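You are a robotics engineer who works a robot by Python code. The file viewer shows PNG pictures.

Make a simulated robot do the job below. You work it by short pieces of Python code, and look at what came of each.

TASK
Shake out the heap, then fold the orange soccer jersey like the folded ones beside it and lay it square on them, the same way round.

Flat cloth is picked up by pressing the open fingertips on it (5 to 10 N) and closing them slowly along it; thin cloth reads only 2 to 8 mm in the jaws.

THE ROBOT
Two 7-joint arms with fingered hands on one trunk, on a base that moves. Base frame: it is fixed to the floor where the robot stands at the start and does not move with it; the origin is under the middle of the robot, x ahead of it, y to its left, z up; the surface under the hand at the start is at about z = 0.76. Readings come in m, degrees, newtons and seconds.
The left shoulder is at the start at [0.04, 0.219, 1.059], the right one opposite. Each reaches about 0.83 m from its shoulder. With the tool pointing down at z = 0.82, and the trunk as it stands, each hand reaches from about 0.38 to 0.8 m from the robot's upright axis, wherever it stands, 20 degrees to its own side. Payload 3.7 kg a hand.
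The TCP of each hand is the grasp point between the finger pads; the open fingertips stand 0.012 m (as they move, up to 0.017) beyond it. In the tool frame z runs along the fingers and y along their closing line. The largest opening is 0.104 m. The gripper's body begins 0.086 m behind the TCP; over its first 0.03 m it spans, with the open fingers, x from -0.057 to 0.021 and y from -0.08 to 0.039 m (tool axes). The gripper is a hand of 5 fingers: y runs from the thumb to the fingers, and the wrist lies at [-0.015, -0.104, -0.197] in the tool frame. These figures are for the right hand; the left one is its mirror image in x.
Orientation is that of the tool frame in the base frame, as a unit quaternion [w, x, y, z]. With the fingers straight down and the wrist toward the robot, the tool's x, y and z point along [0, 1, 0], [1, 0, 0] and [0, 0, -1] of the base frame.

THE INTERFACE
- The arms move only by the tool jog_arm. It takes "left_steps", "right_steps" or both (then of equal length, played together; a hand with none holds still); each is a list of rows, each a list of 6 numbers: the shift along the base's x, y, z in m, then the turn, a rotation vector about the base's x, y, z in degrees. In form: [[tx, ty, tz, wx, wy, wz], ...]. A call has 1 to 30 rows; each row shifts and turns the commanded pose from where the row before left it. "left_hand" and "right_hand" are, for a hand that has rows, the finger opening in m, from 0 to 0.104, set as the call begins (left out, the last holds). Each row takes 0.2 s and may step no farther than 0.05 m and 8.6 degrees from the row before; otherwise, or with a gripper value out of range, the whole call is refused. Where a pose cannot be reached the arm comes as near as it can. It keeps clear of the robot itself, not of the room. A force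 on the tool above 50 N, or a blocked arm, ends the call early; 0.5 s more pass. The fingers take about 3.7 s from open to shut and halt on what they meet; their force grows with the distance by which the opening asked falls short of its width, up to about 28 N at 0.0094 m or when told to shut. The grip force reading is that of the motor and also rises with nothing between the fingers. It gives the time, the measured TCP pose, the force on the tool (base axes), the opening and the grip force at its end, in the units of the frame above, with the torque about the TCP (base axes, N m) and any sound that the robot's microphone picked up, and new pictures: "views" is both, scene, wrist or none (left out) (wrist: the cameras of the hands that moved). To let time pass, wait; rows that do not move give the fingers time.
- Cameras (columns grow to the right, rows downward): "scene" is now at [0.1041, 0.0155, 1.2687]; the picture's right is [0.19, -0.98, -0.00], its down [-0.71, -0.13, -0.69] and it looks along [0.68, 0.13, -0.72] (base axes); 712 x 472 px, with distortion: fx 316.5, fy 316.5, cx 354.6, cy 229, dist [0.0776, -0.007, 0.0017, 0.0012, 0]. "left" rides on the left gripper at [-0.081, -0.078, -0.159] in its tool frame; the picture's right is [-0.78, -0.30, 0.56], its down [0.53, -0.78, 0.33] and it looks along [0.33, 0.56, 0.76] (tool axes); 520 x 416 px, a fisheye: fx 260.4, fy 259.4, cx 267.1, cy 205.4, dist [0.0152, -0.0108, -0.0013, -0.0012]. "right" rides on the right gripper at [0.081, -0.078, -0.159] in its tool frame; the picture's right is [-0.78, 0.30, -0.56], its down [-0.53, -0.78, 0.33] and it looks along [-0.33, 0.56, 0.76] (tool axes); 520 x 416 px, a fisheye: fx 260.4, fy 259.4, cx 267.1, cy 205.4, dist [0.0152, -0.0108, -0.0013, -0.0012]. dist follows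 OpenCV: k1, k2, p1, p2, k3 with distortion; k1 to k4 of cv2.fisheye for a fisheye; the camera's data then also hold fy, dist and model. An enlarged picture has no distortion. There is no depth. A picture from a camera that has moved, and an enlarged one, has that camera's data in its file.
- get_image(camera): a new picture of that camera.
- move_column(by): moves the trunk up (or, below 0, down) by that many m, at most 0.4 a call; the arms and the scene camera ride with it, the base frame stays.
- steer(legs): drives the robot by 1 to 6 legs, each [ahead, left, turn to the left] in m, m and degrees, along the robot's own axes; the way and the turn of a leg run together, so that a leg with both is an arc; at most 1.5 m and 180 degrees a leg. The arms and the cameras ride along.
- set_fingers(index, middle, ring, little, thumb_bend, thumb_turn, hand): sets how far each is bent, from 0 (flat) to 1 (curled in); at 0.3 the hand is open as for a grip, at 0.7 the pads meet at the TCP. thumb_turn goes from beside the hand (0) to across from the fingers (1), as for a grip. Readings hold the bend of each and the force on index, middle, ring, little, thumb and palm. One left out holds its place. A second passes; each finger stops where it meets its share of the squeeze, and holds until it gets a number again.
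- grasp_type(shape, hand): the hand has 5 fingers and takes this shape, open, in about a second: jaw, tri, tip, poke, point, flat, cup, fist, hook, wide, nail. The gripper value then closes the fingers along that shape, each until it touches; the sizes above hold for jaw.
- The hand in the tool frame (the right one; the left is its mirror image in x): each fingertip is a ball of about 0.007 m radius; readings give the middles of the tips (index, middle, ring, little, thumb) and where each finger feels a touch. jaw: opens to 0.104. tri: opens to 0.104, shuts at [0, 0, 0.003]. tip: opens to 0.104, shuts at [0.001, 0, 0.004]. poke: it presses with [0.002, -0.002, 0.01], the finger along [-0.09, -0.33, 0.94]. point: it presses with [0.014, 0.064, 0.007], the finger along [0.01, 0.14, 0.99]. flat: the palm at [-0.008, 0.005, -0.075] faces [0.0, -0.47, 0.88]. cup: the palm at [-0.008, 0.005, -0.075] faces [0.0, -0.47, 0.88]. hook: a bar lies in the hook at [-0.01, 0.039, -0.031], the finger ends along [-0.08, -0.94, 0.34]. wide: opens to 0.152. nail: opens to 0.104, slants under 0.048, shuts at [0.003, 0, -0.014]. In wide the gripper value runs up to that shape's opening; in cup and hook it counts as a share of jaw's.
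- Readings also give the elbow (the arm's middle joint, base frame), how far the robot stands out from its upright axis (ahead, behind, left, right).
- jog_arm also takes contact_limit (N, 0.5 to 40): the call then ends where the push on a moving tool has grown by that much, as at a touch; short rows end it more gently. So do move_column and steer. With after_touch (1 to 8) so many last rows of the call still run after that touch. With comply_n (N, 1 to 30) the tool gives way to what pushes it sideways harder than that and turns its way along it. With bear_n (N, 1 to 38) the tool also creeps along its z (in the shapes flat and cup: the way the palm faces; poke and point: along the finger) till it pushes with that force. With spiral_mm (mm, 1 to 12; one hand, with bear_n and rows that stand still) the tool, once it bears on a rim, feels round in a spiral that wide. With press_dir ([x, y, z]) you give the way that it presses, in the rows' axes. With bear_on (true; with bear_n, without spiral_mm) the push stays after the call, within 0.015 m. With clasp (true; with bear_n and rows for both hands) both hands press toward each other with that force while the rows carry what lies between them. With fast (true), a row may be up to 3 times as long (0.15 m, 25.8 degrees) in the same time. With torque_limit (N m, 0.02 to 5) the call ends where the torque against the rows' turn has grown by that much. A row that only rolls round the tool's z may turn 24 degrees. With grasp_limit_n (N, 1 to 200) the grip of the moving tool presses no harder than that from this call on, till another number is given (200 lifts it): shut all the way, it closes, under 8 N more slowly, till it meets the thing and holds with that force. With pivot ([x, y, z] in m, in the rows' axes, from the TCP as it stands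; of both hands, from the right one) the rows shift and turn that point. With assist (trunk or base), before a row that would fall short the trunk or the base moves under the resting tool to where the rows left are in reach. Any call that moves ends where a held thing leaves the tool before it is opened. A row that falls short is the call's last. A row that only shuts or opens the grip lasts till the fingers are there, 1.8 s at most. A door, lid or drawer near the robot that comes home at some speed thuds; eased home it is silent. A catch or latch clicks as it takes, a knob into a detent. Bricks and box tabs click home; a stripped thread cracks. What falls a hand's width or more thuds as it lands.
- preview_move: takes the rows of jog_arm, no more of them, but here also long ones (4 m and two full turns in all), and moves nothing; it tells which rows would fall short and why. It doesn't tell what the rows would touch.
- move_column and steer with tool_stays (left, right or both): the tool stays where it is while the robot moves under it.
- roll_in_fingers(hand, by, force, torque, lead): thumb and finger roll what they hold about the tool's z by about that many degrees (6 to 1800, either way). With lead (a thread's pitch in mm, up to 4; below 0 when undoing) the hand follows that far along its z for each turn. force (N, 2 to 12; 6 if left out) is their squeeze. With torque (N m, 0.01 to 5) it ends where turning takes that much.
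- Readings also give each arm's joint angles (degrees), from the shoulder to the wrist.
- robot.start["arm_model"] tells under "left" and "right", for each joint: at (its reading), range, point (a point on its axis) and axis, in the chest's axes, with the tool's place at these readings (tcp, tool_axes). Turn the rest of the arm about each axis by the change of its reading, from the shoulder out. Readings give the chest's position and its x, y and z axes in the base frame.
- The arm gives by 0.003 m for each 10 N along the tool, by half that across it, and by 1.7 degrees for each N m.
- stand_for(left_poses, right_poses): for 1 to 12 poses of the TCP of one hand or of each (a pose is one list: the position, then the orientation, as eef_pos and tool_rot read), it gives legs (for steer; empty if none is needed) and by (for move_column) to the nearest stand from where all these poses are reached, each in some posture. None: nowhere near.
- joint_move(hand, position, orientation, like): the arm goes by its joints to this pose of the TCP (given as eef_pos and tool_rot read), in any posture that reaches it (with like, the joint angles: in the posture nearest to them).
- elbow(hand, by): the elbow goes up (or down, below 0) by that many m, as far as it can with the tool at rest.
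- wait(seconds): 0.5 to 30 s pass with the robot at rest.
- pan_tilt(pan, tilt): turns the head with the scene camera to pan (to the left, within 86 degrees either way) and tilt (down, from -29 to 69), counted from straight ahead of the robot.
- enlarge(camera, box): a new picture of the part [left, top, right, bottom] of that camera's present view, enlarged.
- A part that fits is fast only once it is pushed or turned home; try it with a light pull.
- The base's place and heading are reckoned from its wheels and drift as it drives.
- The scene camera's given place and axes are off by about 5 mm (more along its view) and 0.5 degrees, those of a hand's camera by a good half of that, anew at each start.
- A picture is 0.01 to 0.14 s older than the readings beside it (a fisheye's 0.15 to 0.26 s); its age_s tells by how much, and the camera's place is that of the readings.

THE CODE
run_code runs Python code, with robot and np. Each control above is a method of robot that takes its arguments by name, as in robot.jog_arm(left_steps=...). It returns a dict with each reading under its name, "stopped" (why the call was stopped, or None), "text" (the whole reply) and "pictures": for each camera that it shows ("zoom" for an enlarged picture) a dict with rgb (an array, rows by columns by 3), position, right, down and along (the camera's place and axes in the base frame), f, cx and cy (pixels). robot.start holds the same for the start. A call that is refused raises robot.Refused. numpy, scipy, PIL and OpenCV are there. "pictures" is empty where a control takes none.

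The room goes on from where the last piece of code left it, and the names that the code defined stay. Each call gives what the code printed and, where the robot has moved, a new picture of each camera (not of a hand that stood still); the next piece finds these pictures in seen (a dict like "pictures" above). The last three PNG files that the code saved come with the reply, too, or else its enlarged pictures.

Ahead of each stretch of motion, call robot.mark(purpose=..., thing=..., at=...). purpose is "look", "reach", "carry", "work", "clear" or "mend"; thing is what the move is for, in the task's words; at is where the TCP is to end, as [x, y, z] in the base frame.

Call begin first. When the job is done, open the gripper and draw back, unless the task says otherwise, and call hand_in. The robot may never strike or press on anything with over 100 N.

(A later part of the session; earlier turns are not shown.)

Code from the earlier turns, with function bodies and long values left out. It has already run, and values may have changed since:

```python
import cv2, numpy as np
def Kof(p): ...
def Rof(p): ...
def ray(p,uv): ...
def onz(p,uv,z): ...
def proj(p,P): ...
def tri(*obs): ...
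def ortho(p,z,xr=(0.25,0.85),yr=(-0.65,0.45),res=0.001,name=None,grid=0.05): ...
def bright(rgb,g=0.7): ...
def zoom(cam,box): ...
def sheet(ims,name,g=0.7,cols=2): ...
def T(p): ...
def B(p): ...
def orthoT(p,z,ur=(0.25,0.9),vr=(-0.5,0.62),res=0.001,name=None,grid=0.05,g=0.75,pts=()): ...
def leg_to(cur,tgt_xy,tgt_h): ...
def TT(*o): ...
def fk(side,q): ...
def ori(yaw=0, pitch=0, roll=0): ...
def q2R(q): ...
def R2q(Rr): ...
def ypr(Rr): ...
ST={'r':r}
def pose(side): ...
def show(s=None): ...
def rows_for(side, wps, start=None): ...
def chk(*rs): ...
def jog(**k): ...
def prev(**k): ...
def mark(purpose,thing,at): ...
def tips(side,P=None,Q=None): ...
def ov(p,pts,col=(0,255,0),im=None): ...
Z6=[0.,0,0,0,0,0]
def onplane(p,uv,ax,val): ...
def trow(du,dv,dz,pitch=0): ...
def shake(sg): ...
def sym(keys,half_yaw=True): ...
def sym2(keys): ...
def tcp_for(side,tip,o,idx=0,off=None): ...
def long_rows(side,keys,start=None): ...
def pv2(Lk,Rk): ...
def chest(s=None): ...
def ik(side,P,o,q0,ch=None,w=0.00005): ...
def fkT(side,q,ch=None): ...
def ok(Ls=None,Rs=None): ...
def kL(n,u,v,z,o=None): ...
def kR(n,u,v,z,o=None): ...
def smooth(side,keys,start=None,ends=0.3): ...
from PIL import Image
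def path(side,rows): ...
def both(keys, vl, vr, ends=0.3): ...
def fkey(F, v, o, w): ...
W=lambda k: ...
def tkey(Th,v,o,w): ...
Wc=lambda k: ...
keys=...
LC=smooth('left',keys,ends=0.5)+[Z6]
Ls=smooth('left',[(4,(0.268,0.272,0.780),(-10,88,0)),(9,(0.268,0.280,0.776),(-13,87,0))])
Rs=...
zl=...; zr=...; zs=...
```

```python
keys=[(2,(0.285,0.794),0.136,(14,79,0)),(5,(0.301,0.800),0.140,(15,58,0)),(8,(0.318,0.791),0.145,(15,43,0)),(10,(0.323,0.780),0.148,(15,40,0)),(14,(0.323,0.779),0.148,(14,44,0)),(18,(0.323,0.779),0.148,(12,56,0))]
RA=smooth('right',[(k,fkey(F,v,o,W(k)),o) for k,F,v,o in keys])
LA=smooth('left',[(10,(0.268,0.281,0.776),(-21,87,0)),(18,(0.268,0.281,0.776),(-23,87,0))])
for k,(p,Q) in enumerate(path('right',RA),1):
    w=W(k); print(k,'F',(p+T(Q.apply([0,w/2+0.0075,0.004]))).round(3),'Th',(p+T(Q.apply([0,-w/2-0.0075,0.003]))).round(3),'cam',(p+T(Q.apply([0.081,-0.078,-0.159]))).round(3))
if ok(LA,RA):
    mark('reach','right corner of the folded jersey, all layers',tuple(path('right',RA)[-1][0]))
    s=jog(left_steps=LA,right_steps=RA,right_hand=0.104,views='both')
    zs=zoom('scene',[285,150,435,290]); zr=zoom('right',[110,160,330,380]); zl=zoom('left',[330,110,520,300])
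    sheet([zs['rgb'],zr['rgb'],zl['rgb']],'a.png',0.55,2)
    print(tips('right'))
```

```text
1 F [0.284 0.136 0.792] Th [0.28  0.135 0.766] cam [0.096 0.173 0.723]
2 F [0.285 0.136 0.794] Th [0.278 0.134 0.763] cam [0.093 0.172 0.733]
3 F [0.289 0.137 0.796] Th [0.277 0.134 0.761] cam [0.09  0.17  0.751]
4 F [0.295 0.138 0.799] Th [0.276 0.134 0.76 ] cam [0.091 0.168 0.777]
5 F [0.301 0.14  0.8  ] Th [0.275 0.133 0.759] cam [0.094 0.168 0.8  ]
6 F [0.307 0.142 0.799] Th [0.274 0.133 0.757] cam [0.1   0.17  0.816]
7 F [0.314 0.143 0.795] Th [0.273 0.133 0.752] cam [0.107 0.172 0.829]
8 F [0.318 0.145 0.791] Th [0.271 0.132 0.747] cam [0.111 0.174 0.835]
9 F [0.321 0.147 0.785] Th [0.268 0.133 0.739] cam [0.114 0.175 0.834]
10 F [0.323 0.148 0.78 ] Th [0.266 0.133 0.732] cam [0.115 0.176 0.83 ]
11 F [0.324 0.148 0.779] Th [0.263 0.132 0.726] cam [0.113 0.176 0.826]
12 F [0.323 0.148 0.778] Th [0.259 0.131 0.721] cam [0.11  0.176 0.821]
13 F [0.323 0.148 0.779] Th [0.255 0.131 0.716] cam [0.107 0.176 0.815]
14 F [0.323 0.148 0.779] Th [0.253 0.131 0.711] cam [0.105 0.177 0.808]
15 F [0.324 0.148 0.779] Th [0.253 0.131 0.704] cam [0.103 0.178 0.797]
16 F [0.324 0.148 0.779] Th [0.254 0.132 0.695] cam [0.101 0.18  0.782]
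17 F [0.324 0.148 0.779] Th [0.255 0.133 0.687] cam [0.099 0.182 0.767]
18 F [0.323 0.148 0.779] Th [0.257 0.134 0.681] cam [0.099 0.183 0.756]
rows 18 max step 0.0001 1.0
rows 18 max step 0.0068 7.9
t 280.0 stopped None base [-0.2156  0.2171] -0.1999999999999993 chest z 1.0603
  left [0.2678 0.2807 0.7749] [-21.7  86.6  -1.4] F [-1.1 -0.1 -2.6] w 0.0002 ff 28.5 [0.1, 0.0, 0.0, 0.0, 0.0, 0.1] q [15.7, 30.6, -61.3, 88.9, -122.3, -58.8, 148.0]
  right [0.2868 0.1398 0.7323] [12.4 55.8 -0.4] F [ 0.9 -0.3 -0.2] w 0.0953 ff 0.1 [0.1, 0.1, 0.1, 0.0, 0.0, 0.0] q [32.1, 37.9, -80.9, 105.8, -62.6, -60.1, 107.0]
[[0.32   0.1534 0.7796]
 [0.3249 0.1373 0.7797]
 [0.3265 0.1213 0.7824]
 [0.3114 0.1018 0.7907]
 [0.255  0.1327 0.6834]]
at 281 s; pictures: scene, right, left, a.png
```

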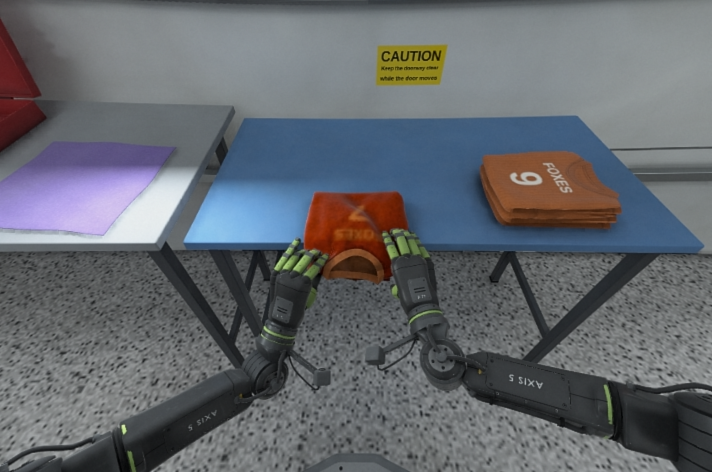

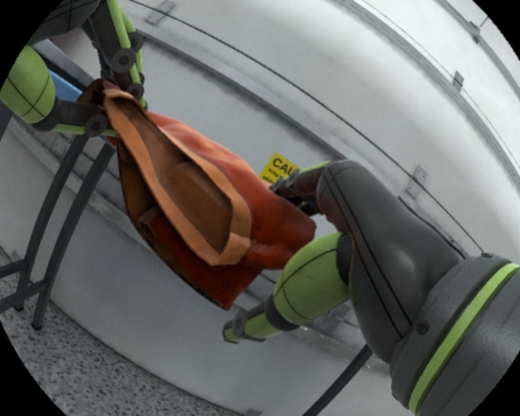

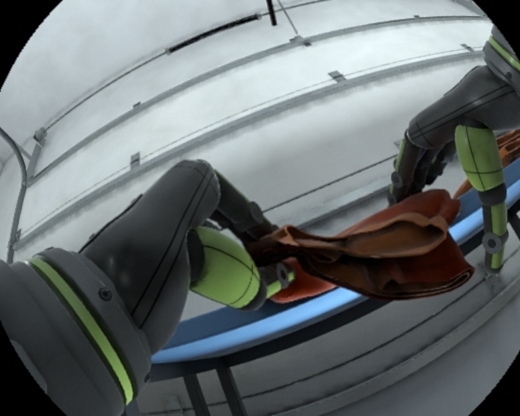

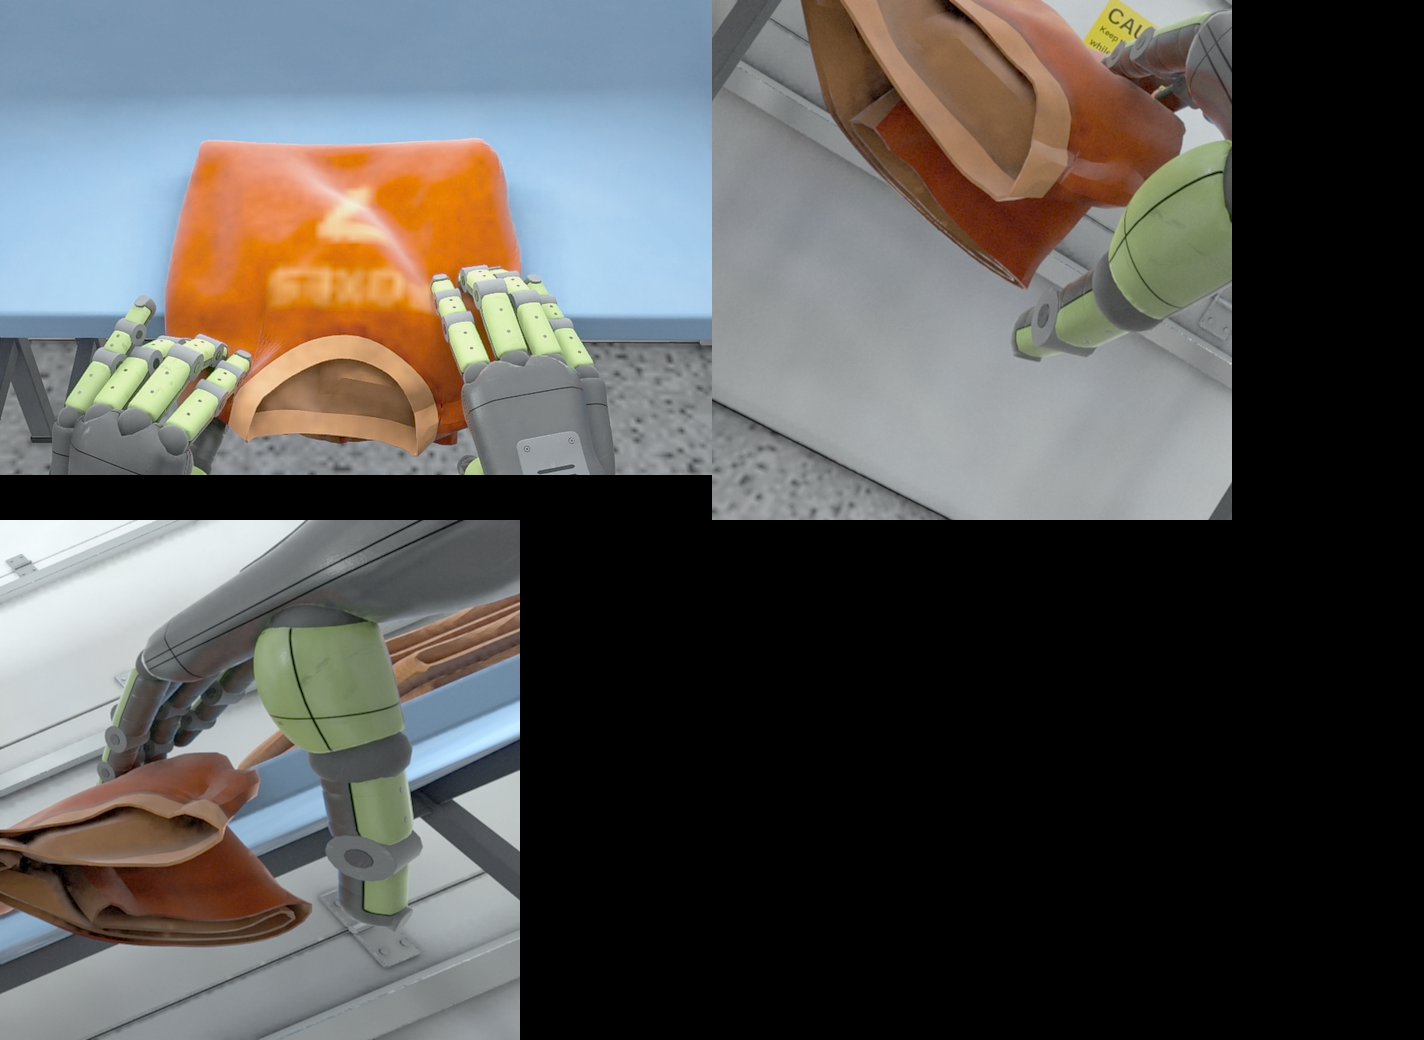

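```python
print('hem R',TT((zr,(316,288)),(zl,(311,387))),TT((zr,(316,288)),(zs,(456,444))))
print('flap inner R',TT((zr,(138,125)),(zl,(93,398))))
print('collar tip',TT((zr,(293,199)),(zl,(222,328)),(zs,(417,456))))
print('collar base',TT((zr,(335,195)),(zl,(225,300)),(zs,(438,438))))
print('corner',TT((zr,(430,200)),(zl,(257,255))))
print('hem line',onplane(zr,[(316,288),(280,273),(240,240),(200,205)],0,0.272))
print('fold',onplane(zs,[(201,141),(280,145),(380,146),(480,139)],2,0.778))
s=robot.get_image(camera='right'); print(s.get('right_grip_width'))
```

```text
hem R (array([0.266 , 0.1426, 0.6905]), [0.0029, 0.0029]) (array([0.2788, 0.1393, 0.6828]), [0.0017, 0.0017])
flap inner R (array([0.2474, 0.2229, 0.7134]), [0.0037, 0.0037])
collar tip (array([0.2454, 0.1694, 0.7194]), [0.0027, 0.0022, 0.0007])
collar base (array([0.2517, 0.1573, 0.7279]), [0.0041, 0.0032, 0.0014])
corner (array([0.2559, 0.1283, 0.7415]), [0.0027, 0.0027])
hem line [[0.272  0.1392 0.6854]
 [0.272  0.1541 0.6832]
 [0.272  0.1737 0.6861]
 [0.272  0.1931 0.6895]]
fold [[0.4673 0.3136 0.778 ]
 [0.4631 0.2581 0.778 ]
 [0.4622 0.1883 0.778 ]
 [0.4699 0.1179 0.778 ]]
None
at 283 s; pictures: none, as the robot has not moved
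```

```python
w=0.104
keys=[(2,fkey((0.322,0.778),0.150,(9,67,0),w),(9,67,0)),
(4,fkey((0.321,0.778),0.154,(6,81,0),w),(6,81,0)),
(6,tkey((0.304,0.673),0.160,(6,93,0),w),(6,93,0)),
(8,tkey((0.294,0.688),0.159,(8,100,0),w),(8,100,0)),
(10,tkey((0.279,0.708),0.154,(10,100,0),w),(10,100,0)),
(13,tkey((0.270,0.738),0.147,(12,100,0),w),(12,100,0))]
RB=smooth('right',keys)
p,Q=pose('left'); print('Lcam',p+T(Q.apply([-0.081,-0.078,-0.159])))
for k,(p,Q) in enumerate(path('right',RB),1):
    print(k,'F',(p+T(Q.apply([0,w/2+0.0075,0.004]))).round(3),'Th',(p+T(Q.apply([0,-w/2-0.0075,0.003]))).round(3),'cam',(p+T(Q.apply([0.081,-0.078,-0.159]))).round(3))
if ok(None,RB):
    mark('reach','right corner of the folded jersey, all layers',tuple(path('right',RB)[-1][0]))
    s=jog(right_steps=RB,views='both')
    zs=zoom('scene',[285,150,435,290]); zr=zoom('right',[130,210,310,390]); zl=zoom('left',[350,130,520,300])
    sheet([zs['rgb'],zr['rgb'],zl['rgb']],'a.png',0.55,2)
    print(tips('right'))
```

```text
Lcam [0.0857 0.2701 0.7066]
1 F [0.323 0.149 0.779] Th [0.264 0.137 0.675] cam [0.102 0.189 0.738]
2 F [0.322 0.15  0.778] Th [0.275 0.143 0.669] cam [0.108 0.198 0.715]
3 F [0.323 0.152 0.778] Th [0.289 0.147 0.664] cam [0.12  0.208 0.691]
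4 F [0.321 0.154 0.778] Th [0.302 0.152 0.661] cam [0.131 0.215 0.668]
5 F [0.311 0.158 0.784] Th [0.305 0.157 0.665] cam [0.135 0.221 0.654]
6 F [0.3   0.16  0.792] Th [0.305 0.16  0.673] cam [0.137 0.224 0.646]
7 F [0.287 0.158 0.799] Th [0.302 0.16  0.681] cam [0.135 0.222 0.641]
8 F [0.275 0.156 0.806] Th [0.295 0.159 0.688] cam [0.129 0.218 0.642]
9 F [0.267 0.154 0.815] Th [0.287 0.157 0.698] cam [0.119 0.212 0.652]
10 F [0.261 0.151 0.826] Th [0.28  0.154 0.708] cam [0.112 0.207 0.662]
11 F [0.257 0.148 0.837] Th [0.276 0.152 0.719] cam [0.107 0.202 0.673]
12 F [0.254 0.145 0.848] Th [0.273 0.149 0.73 ] cam [0.104 0.197 0.684]
13 F [0.252 0.143 0.856] Th [0.271 0.147 0.738] cam [0.101 0.194 0.692]
rows 13 max step 0.0129 7.2
t 288.1 stopped None base [-0.2156  0.2171] -0.1999999999999993 chest z 1.0603
  left [0.2678 0.2807 0.775 ] [-21.8  86.6  -1.5] F [-1.1 -0.1 -2.6] w 0.0002 ff 28.3 [0.0, 0.1, 0.1, 0.1, 0.0, 0.0] q [15.7, 30.6, -61.3, 88.9, -122.3, -58.8, 148.0]
  right [0.2575 0.1449 0.7971] [-168.6   79.7 -179.3] F [ 1.1 -0.4 -1. ] w 0.0946 ff 0.2 [0.0, 0.0, 0.0, 0.0, 0.0, 0.0] q [30.8, 27.3, -85.9, 81.0, -109.4, -89.5, 134.7]
[[0.2493 0.1497 0.855 ]
 [0.2529 0.1332 0.8566]
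 [0.2531 0.1169 0.8573]
 [0.2377 0.0973 0.85  ]
 [0.2684 0.1471 0.7394]]
at 289 s; pictures: scene, right, a.png
```

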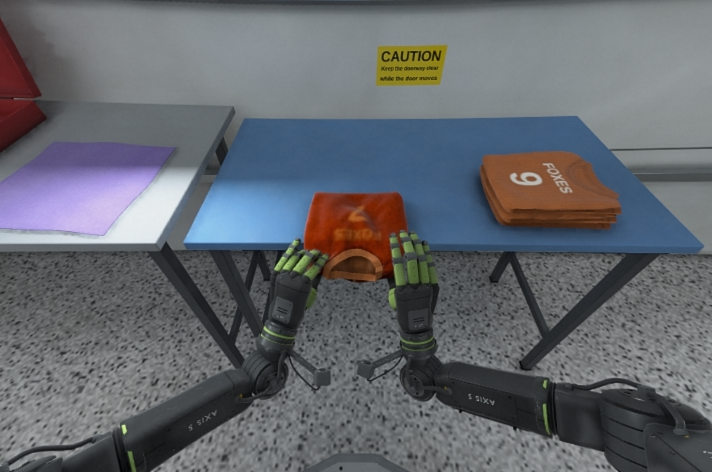

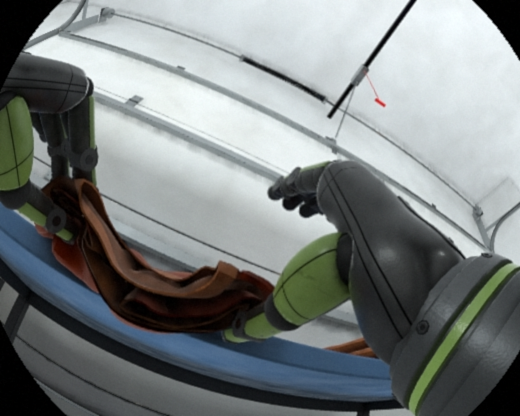

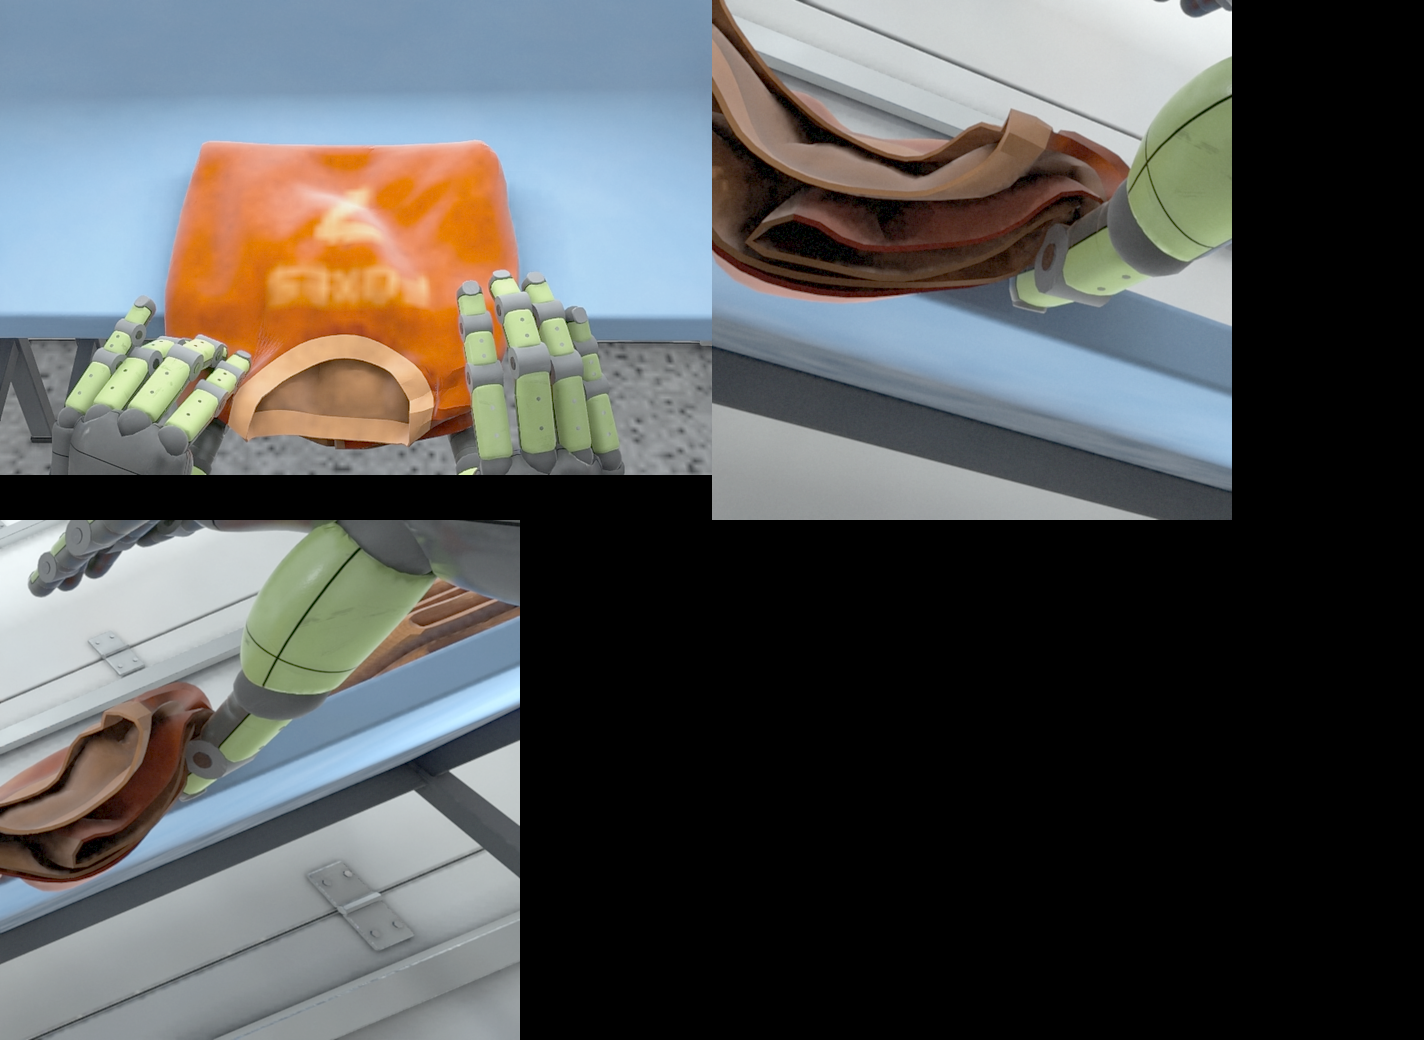

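```python
z1=zoom('right',[210,255,300,345]); z2=zoom('left',[380,165,460,245]); z3=zoom('scene',[365,245,415,295])
sheet([z1['rgb'],z2['rgb'],z3['rgb']],'a.png',0.45,2)
```

```text
at 291 s; pictures: a.png
```

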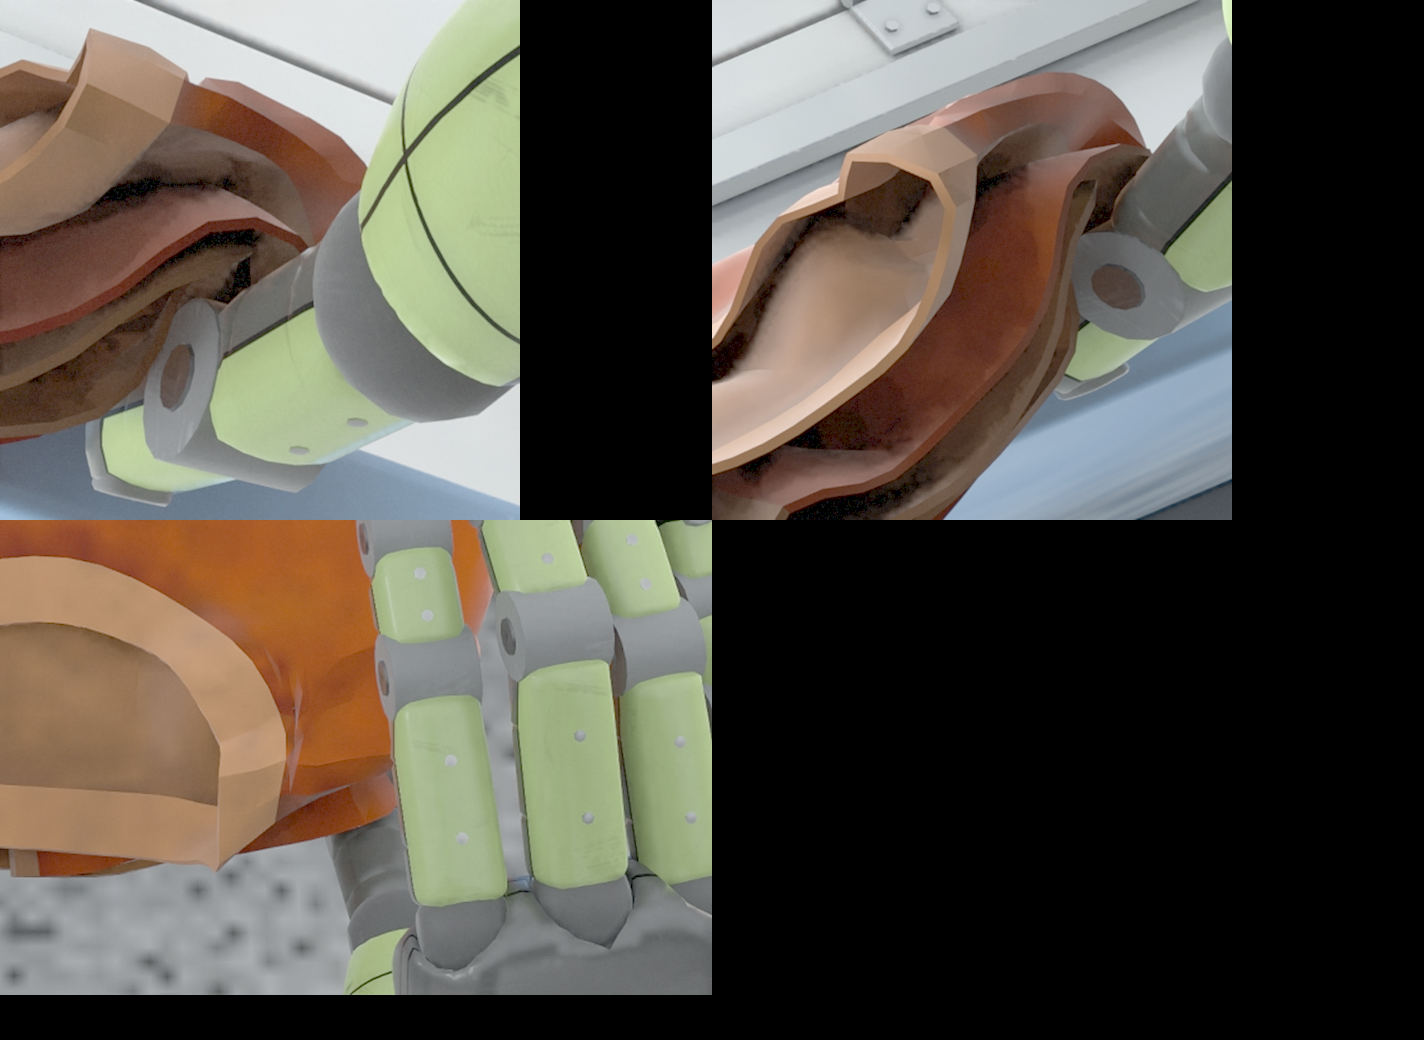

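```python
Wc=lambda k:max(0.0,0.098-0.0056*(k+0.5))
keys=[(k,tkey(Th,v,o,Wc(k)),o) for k,Th,v,o in [(6,(0.270,0.747),0.149,(15,97,0)),(12,(0.271,0.756),0.150,(17,93,0)),(18,(0.271,0.763),0.150,(17,88,0))]]
RC=smooth('right',keys,ends=0.5)+[Z6]
LC=smooth('left',[(18,(0.269,0.281,0.776),(-18,87,0))])+[Z6]
if ok(LC,RC):
    s=jog(left_steps=LC,right_steps=RC,right_hand=0.0,views='both')
    zs=zoom('scene',[285,150,435,290]); zr=zoom('right',[185,205,305,325]); zl=zoom('left',[370,120,480,230])
    sheet([zs['rgb'],zr['rgb'],zl['rgb']],'a.png',0.5,2)
    print(tips('right'))
```

```text
rows 19 max step 0.0001 0.3
rows 19 max step 0.0024 0.9
t 297.8 stopped None base [-0.2156  0.2171] -0.1999999999999993 chest z 1.0601
  left [0.2693 0.282  0.7768] [-18.7  87.4   0.8] F [-1.2 -0.3 -2.6] w 0.0002 ff 28.0 [0.1, 0.0, 0.0, 0.0, 0.1, 0.0] q [13.2, 27.6, -58.4, 88.8, -122.1, -59.7, 142.8]
  right [0.2696 0.1491 0.7704] [ 4.7 88.  12.2] F [ 1.  -0.4 -1.2] w 0.0 ff 28.0 [0.0, 0.0, 0.0, 0.0, 0.1, 0.0] q [32.0, 31.5, -87.7, 86.7, -101.3, -79.1, 135.7]
[[0.2727 0.1551 0.7737]
 [0.2763 0.1405 0.7736]
 [0.2784 0.1228 0.7698]
 [0.2718 0.1064 0.8112]
 [0.2716 0.1497 0.7579]]
at 298 s; pictures: scene, right, a.png
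```

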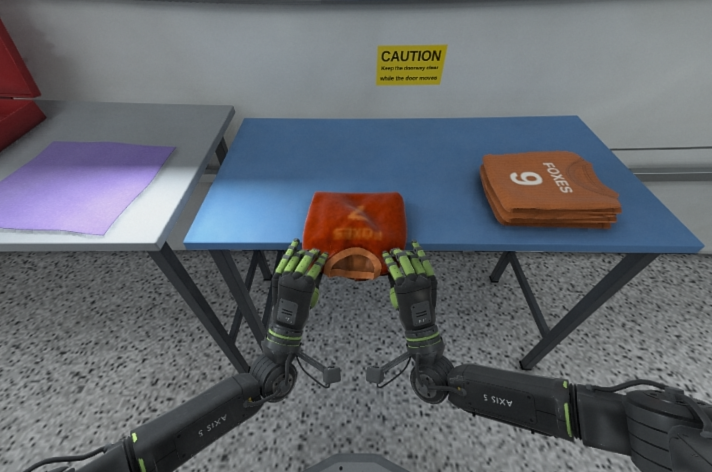

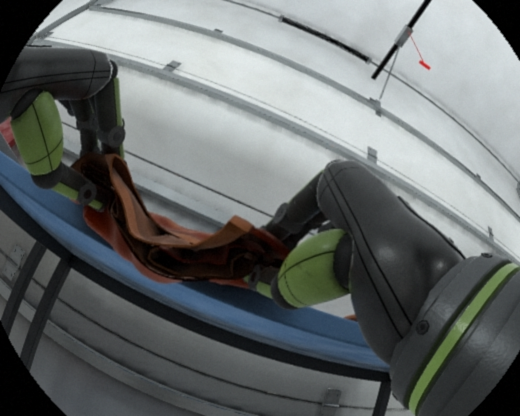

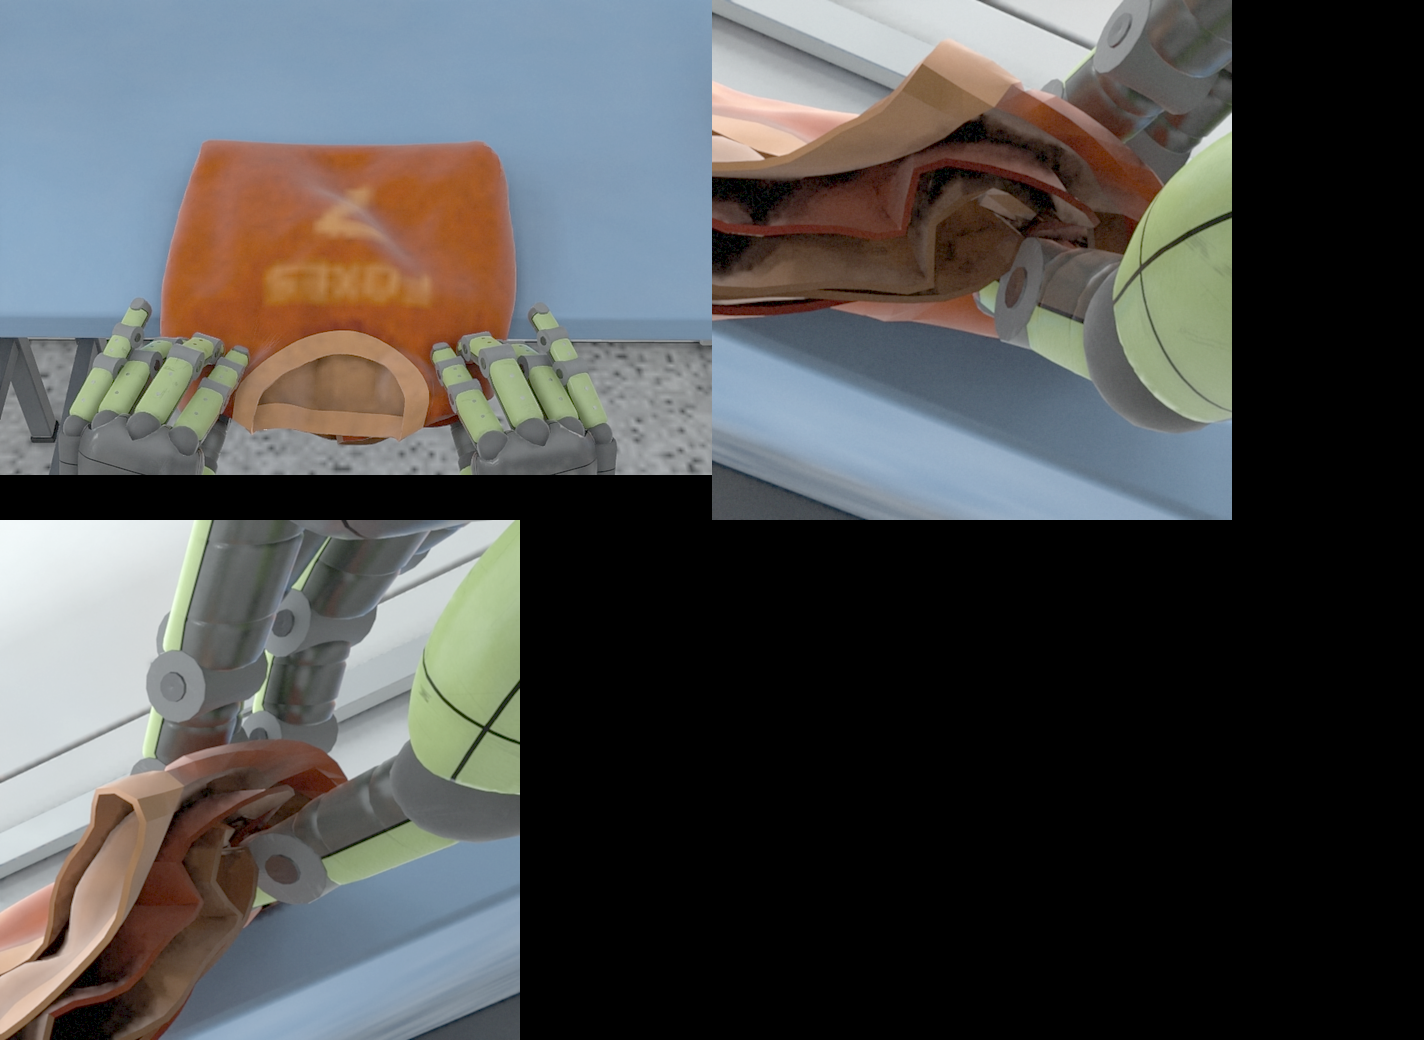

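```python
Ls,Rs=both([(4,0.285,0.835,18,78),(8,0.335,0.915,18,62),(12,0.385,0.985,18,50),(16,0.395,1.055,18,45)],0.284,0.146)
if ok(Ls,Rs):
    mark('carry','folded jersey',(0.395,0.215,1.055))
    s=jog(left_steps=Ls,right_steps=Rs,views='both')
    zs=zoom('scene',[275,60,435,230])
    sheet([zs['rgb']],'a.png',0.6,1)
```

```text
rows 16 max step 0.0256 4.4
rows 16 max step 0.0253 4.3
t 302.1 stopped None base [-0.2156  0.2171] -0.1999999999999993 chest z 1.0603
  left [0.3955 0.2834 1.0542] [-18.3  45.   -0.3] F [-0.2 -0.5 -2.4] w 0.0002 ff 28.1 [0.0, 0.0, 0.0, 0.0, 0.0, 0.1] q [68.9, 32.7, -51.0, 110.2, 21.2, -61.8, 48.6]
  right [0.3952 0.1461 1.0551] [18.6 45.1 -0.4] F [ 0.7 -0.4 -1. ] w 0.0 ff 28.8 [0.1, 0.0, 0.1, 0.1, 0.0, 0.1] q [87.7, 40.7, -75.4, 110.4, 22.2, -55.3, 68.0]
at 303 s; pictures: scene, right, left, a.png
```

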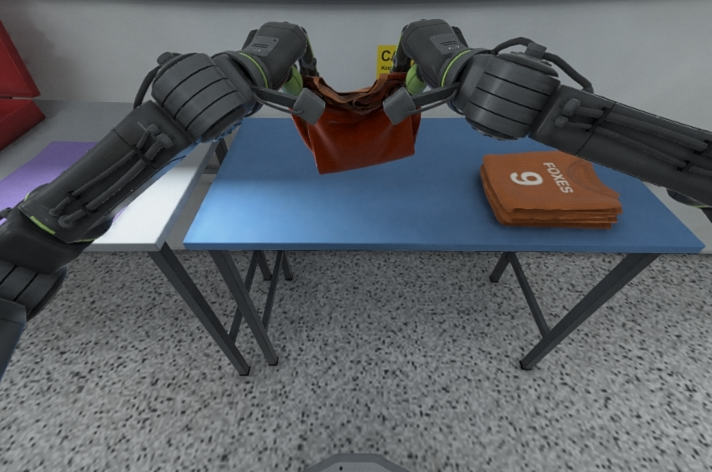

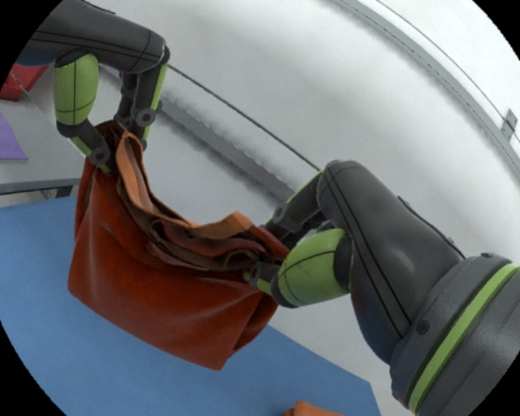

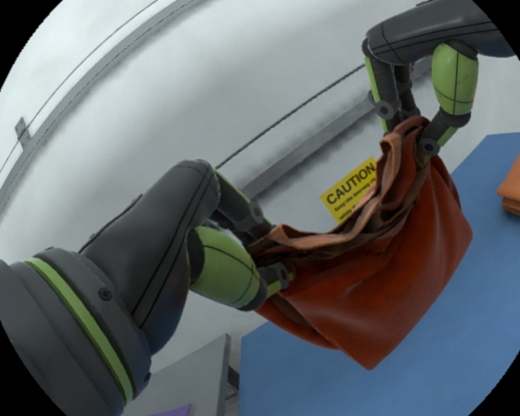

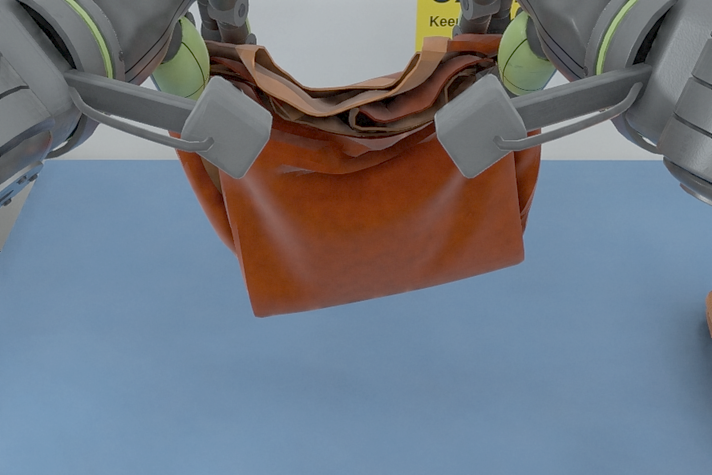

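```python
Lp=robot.get_image(camera='left')['pictures']['left']; Rp=robot.get_image(camera='right')['pictures']['right']
zs=zoom('scene',[275,60,435,230]); zl=zoom('left',[240,100,500,380]); zr=zoom('right',[40,110,300,390])
sheet([zl['rgb'],zr['rgb'],zs['rgb']],'a.png',0.55,2)
print('BL',TT((zs,(256,317)),(Lp,(368,370)),(Rp,(68,290))))
print('BR',TT((zs,(524,261)),(Lp,(473,238)),(Rp,(220,370))))
print(tips('left'),tips('right'))
```

```text
BL (array([0.4057, 0.2863, 0.8721]), [0.0031, 0.0008, 0.0039])
BR (array([0.4196, 0.0997, 0.9095]), [0.0029, 0.0032, 0.0027])
[[0.3959 0.2771 1.052 ]
 [0.4014 0.2915 1.0513]
 [0.4033 0.3096 1.0531]
 [0.4273 0.3183 1.0914]
 [0.3848 0.2849 1.0413]] [[0.3983 0.1534 1.0545]
 [0.4026 0.1374 1.0545]
 [0.4038 0.1192 1.054 ]
 [0.4278 0.1119 1.0936]
 [0.3886 0.1438 1.0445]]
at 305 s; pictures: a.png
```

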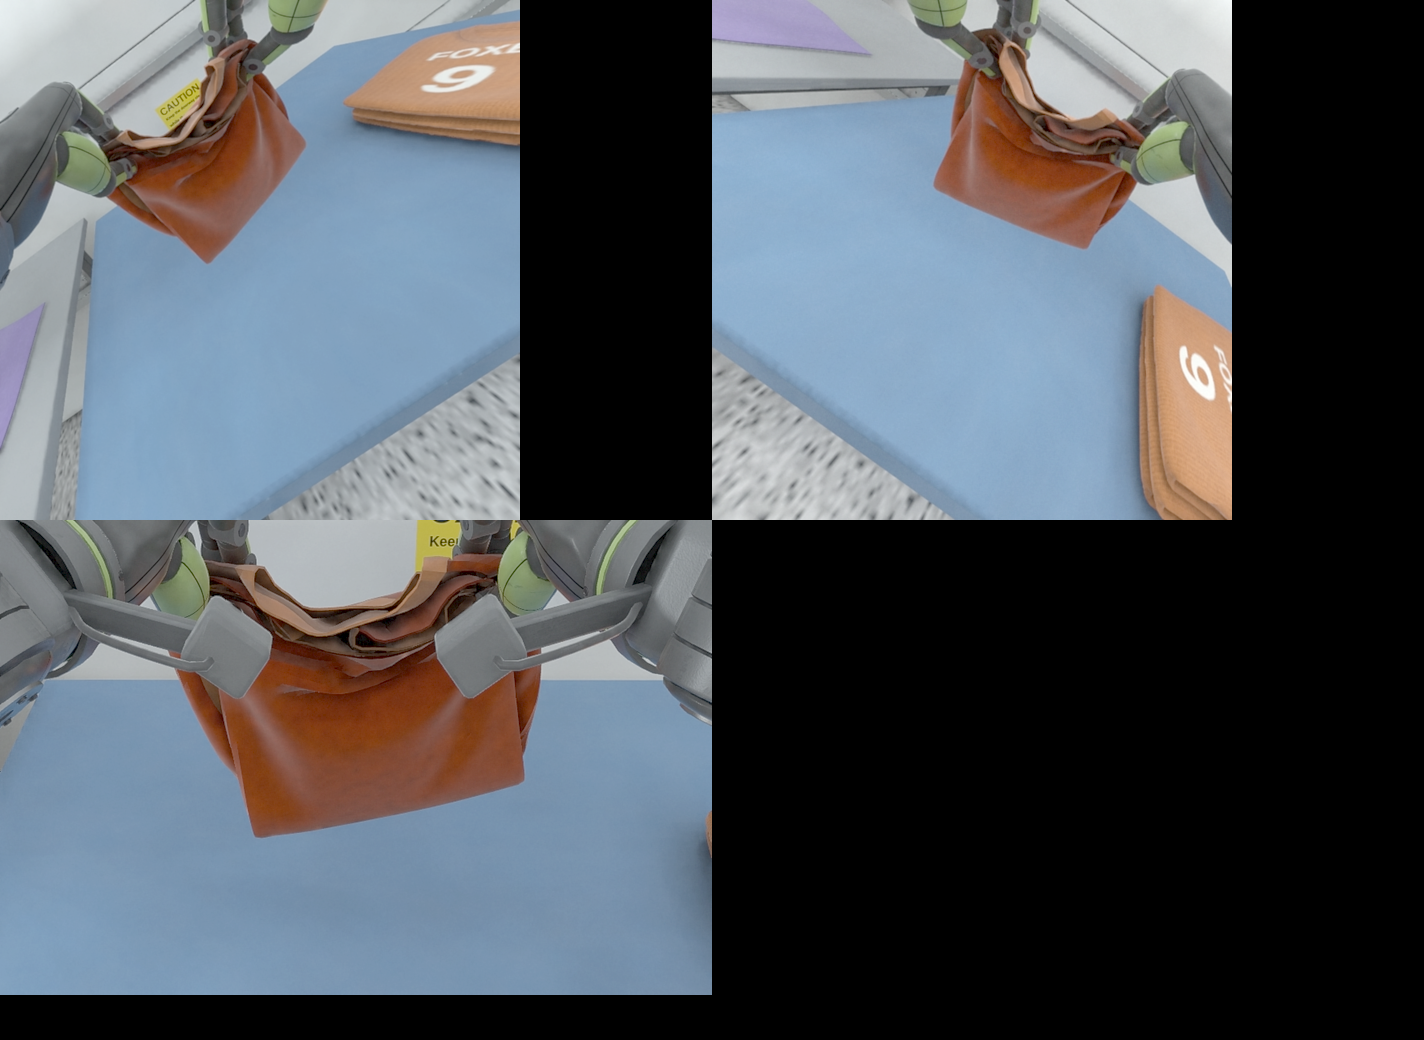

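```python
mark('look','floor on the way to the folded jerseys',(0.395,0.215,1.055))
s=robot.pan_tilt(pan=-62,tilt=47); ST['r']=s
P=s['pictures']['scene']
Image.fromarray(P['rgb']).resize((1424,944)).save('s.png')
orthoT(P,0.0,ur=(-0.7,1.0),vr=(-1.8,0.3),res=0.002,name='o.png',grid=0.2)
```

```text
at 307 s; pictures: scene, s.png, o.png
```

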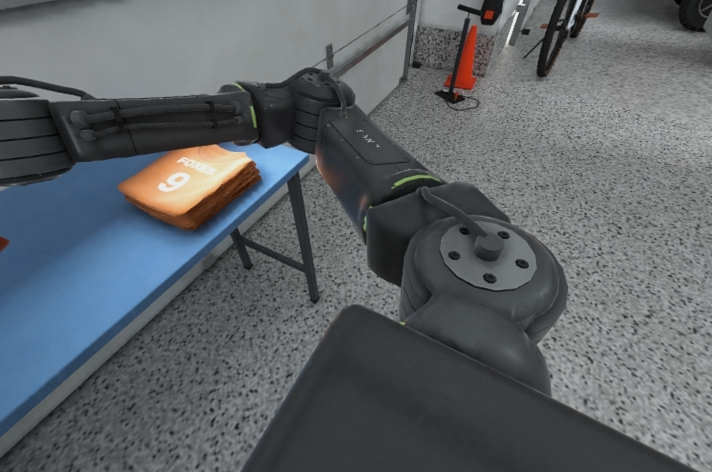

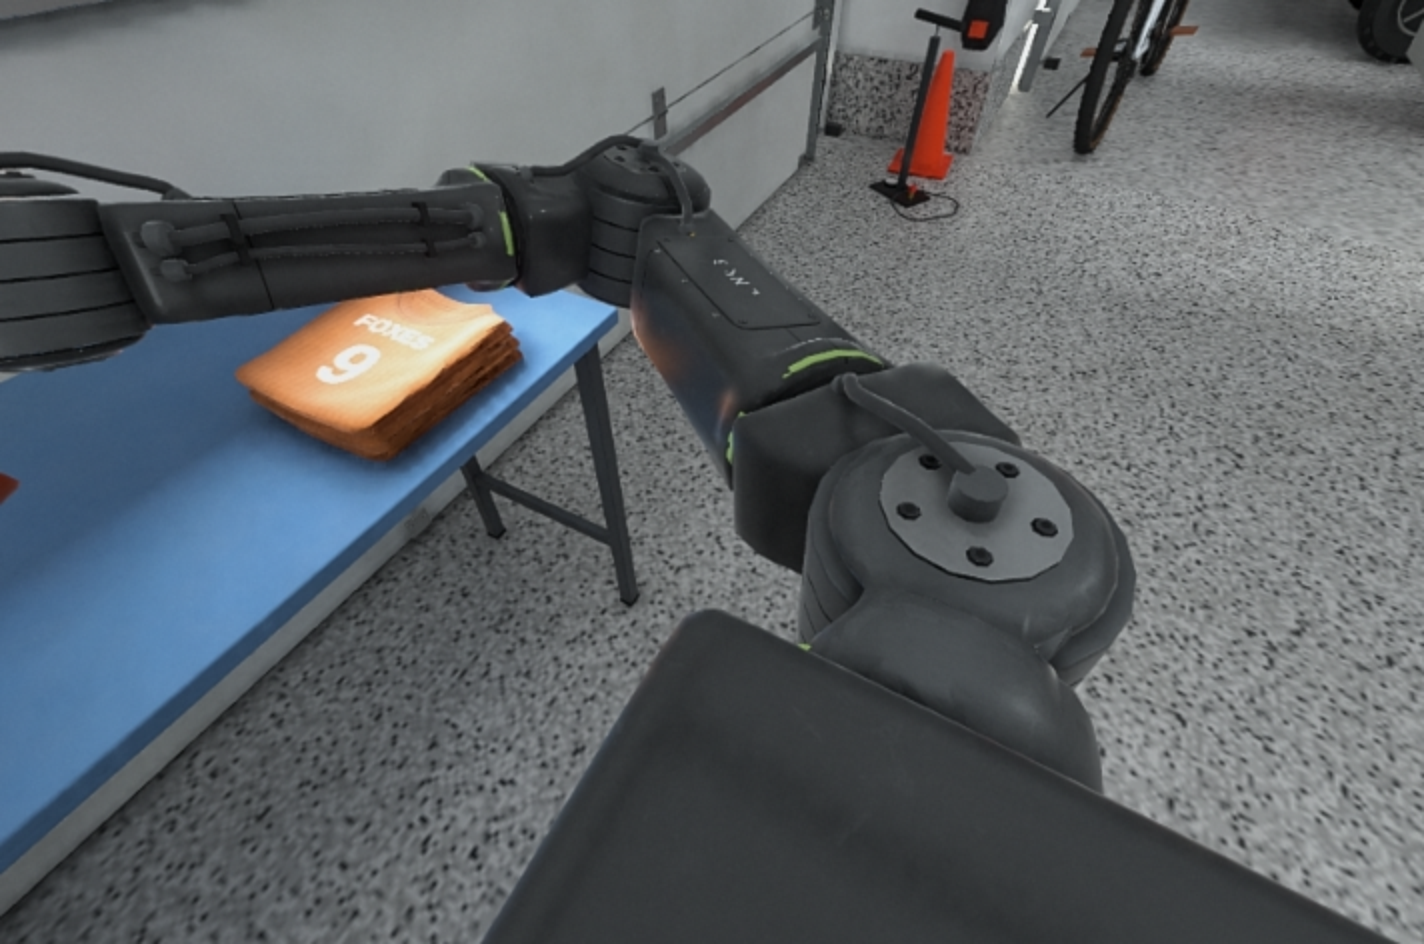

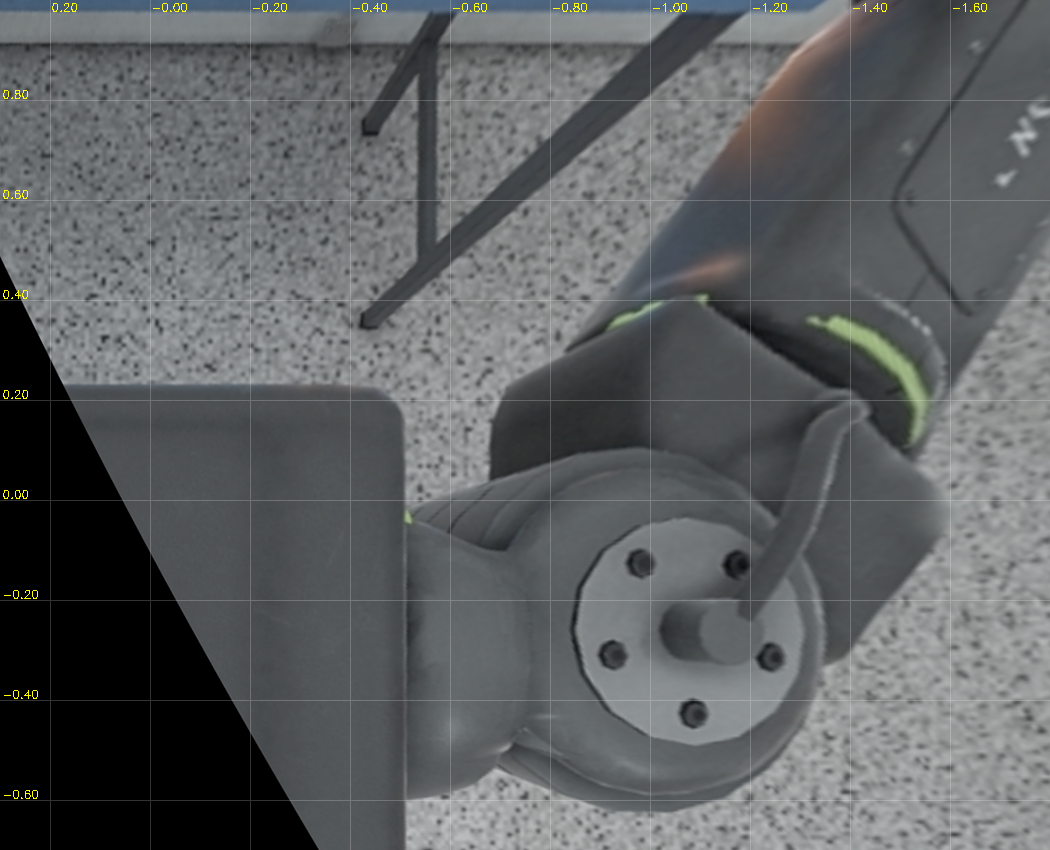

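```python
pics={}
def scan(n,o,d=0):
    if isinstance(o,dict):
        if 'rgb' in o and 'position' in o: pics[id(o)]=(n,o)
        elif d<3:
            for k,v in o.items(): scan(n+'/'+str(k),v,d+1)
    elif isinstance(o,(list,tuple)) and d<2 and len(o)<200:
        for i,v in enumerate(o): scan(n+'/%d'%i,v,d+1)
for n,o in list(globals().items()):
    if n not in('pics',): scan(n,o)
scan('start',robot.start)
G=np.array([[u,v,0] for u in np.arange(-0.6,0.2,0.1) for v in np.arange(-1.2,-0.2,0.1)])
res=[]
for n,o in pics.values():
    try:
        d=(B(G)-np.array(o['position']))@np.array(o['along'])
        uv=proj(o,B(G)); h,w_=o['rgb'].shape[:2]
        c=((d>0.1)&(uv[:,0]>0)&(uv[:,0]<w_)&(uv[:,1]>0)&(uv[:,1]<h)).mean()
        res.append((c,n,o))
    except Exception as e: pass
res.sort(key=lambda x:-x[0])
for c,n,o in res[:12]: print(round(c,2),n,T(o['position']).round(2),o['rgb'].shape)
ims=[orthoT(o,0.0,ur=(-0.7,0.6),vr=(-1.4,0.1),res=0.003) for c,n,o in res[:8]]
sheet(ims[:4],'a.png',0.8,2); sheet(ims[4:8],'b.png',0.8,2)
```

```text
1.0 seen/scene [-0.15  0.14  1.27] (472, 712, 3)
1.0 P [-0.15  0.14  1.27] (472, 712, 3)
0.32 L15 [0.58 0.24 0.96] (416, 520, 3)
0.28 L11 [0.58 0.29 0.93] (416, 520, 3)
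0.25 L19 [0.19 0.25 0.96] (416, 520, 3)
0.19 L18 [0.33 0.24 1.  ] (416, 520, 3)
0.11 r3/pictures/zoom [ 0.47 -0.01  1.21] (520, 520, 3)
0.11 R18 [0.33 0.18 1.01] (416, 520, 3)
0.08 S18 [-0.11  0.22  1.27] (472, 712, 3)
0.08 S19 [-0.11  0.22  1.27] (472, 712, 3)
0.08 S [-0.11  0.22  1.27] (472, 712, 3)
0.06 c10 [0.32 0.25 1.03] (520, 520, 3)
at 307 s; pictures: a.png, b.png
```

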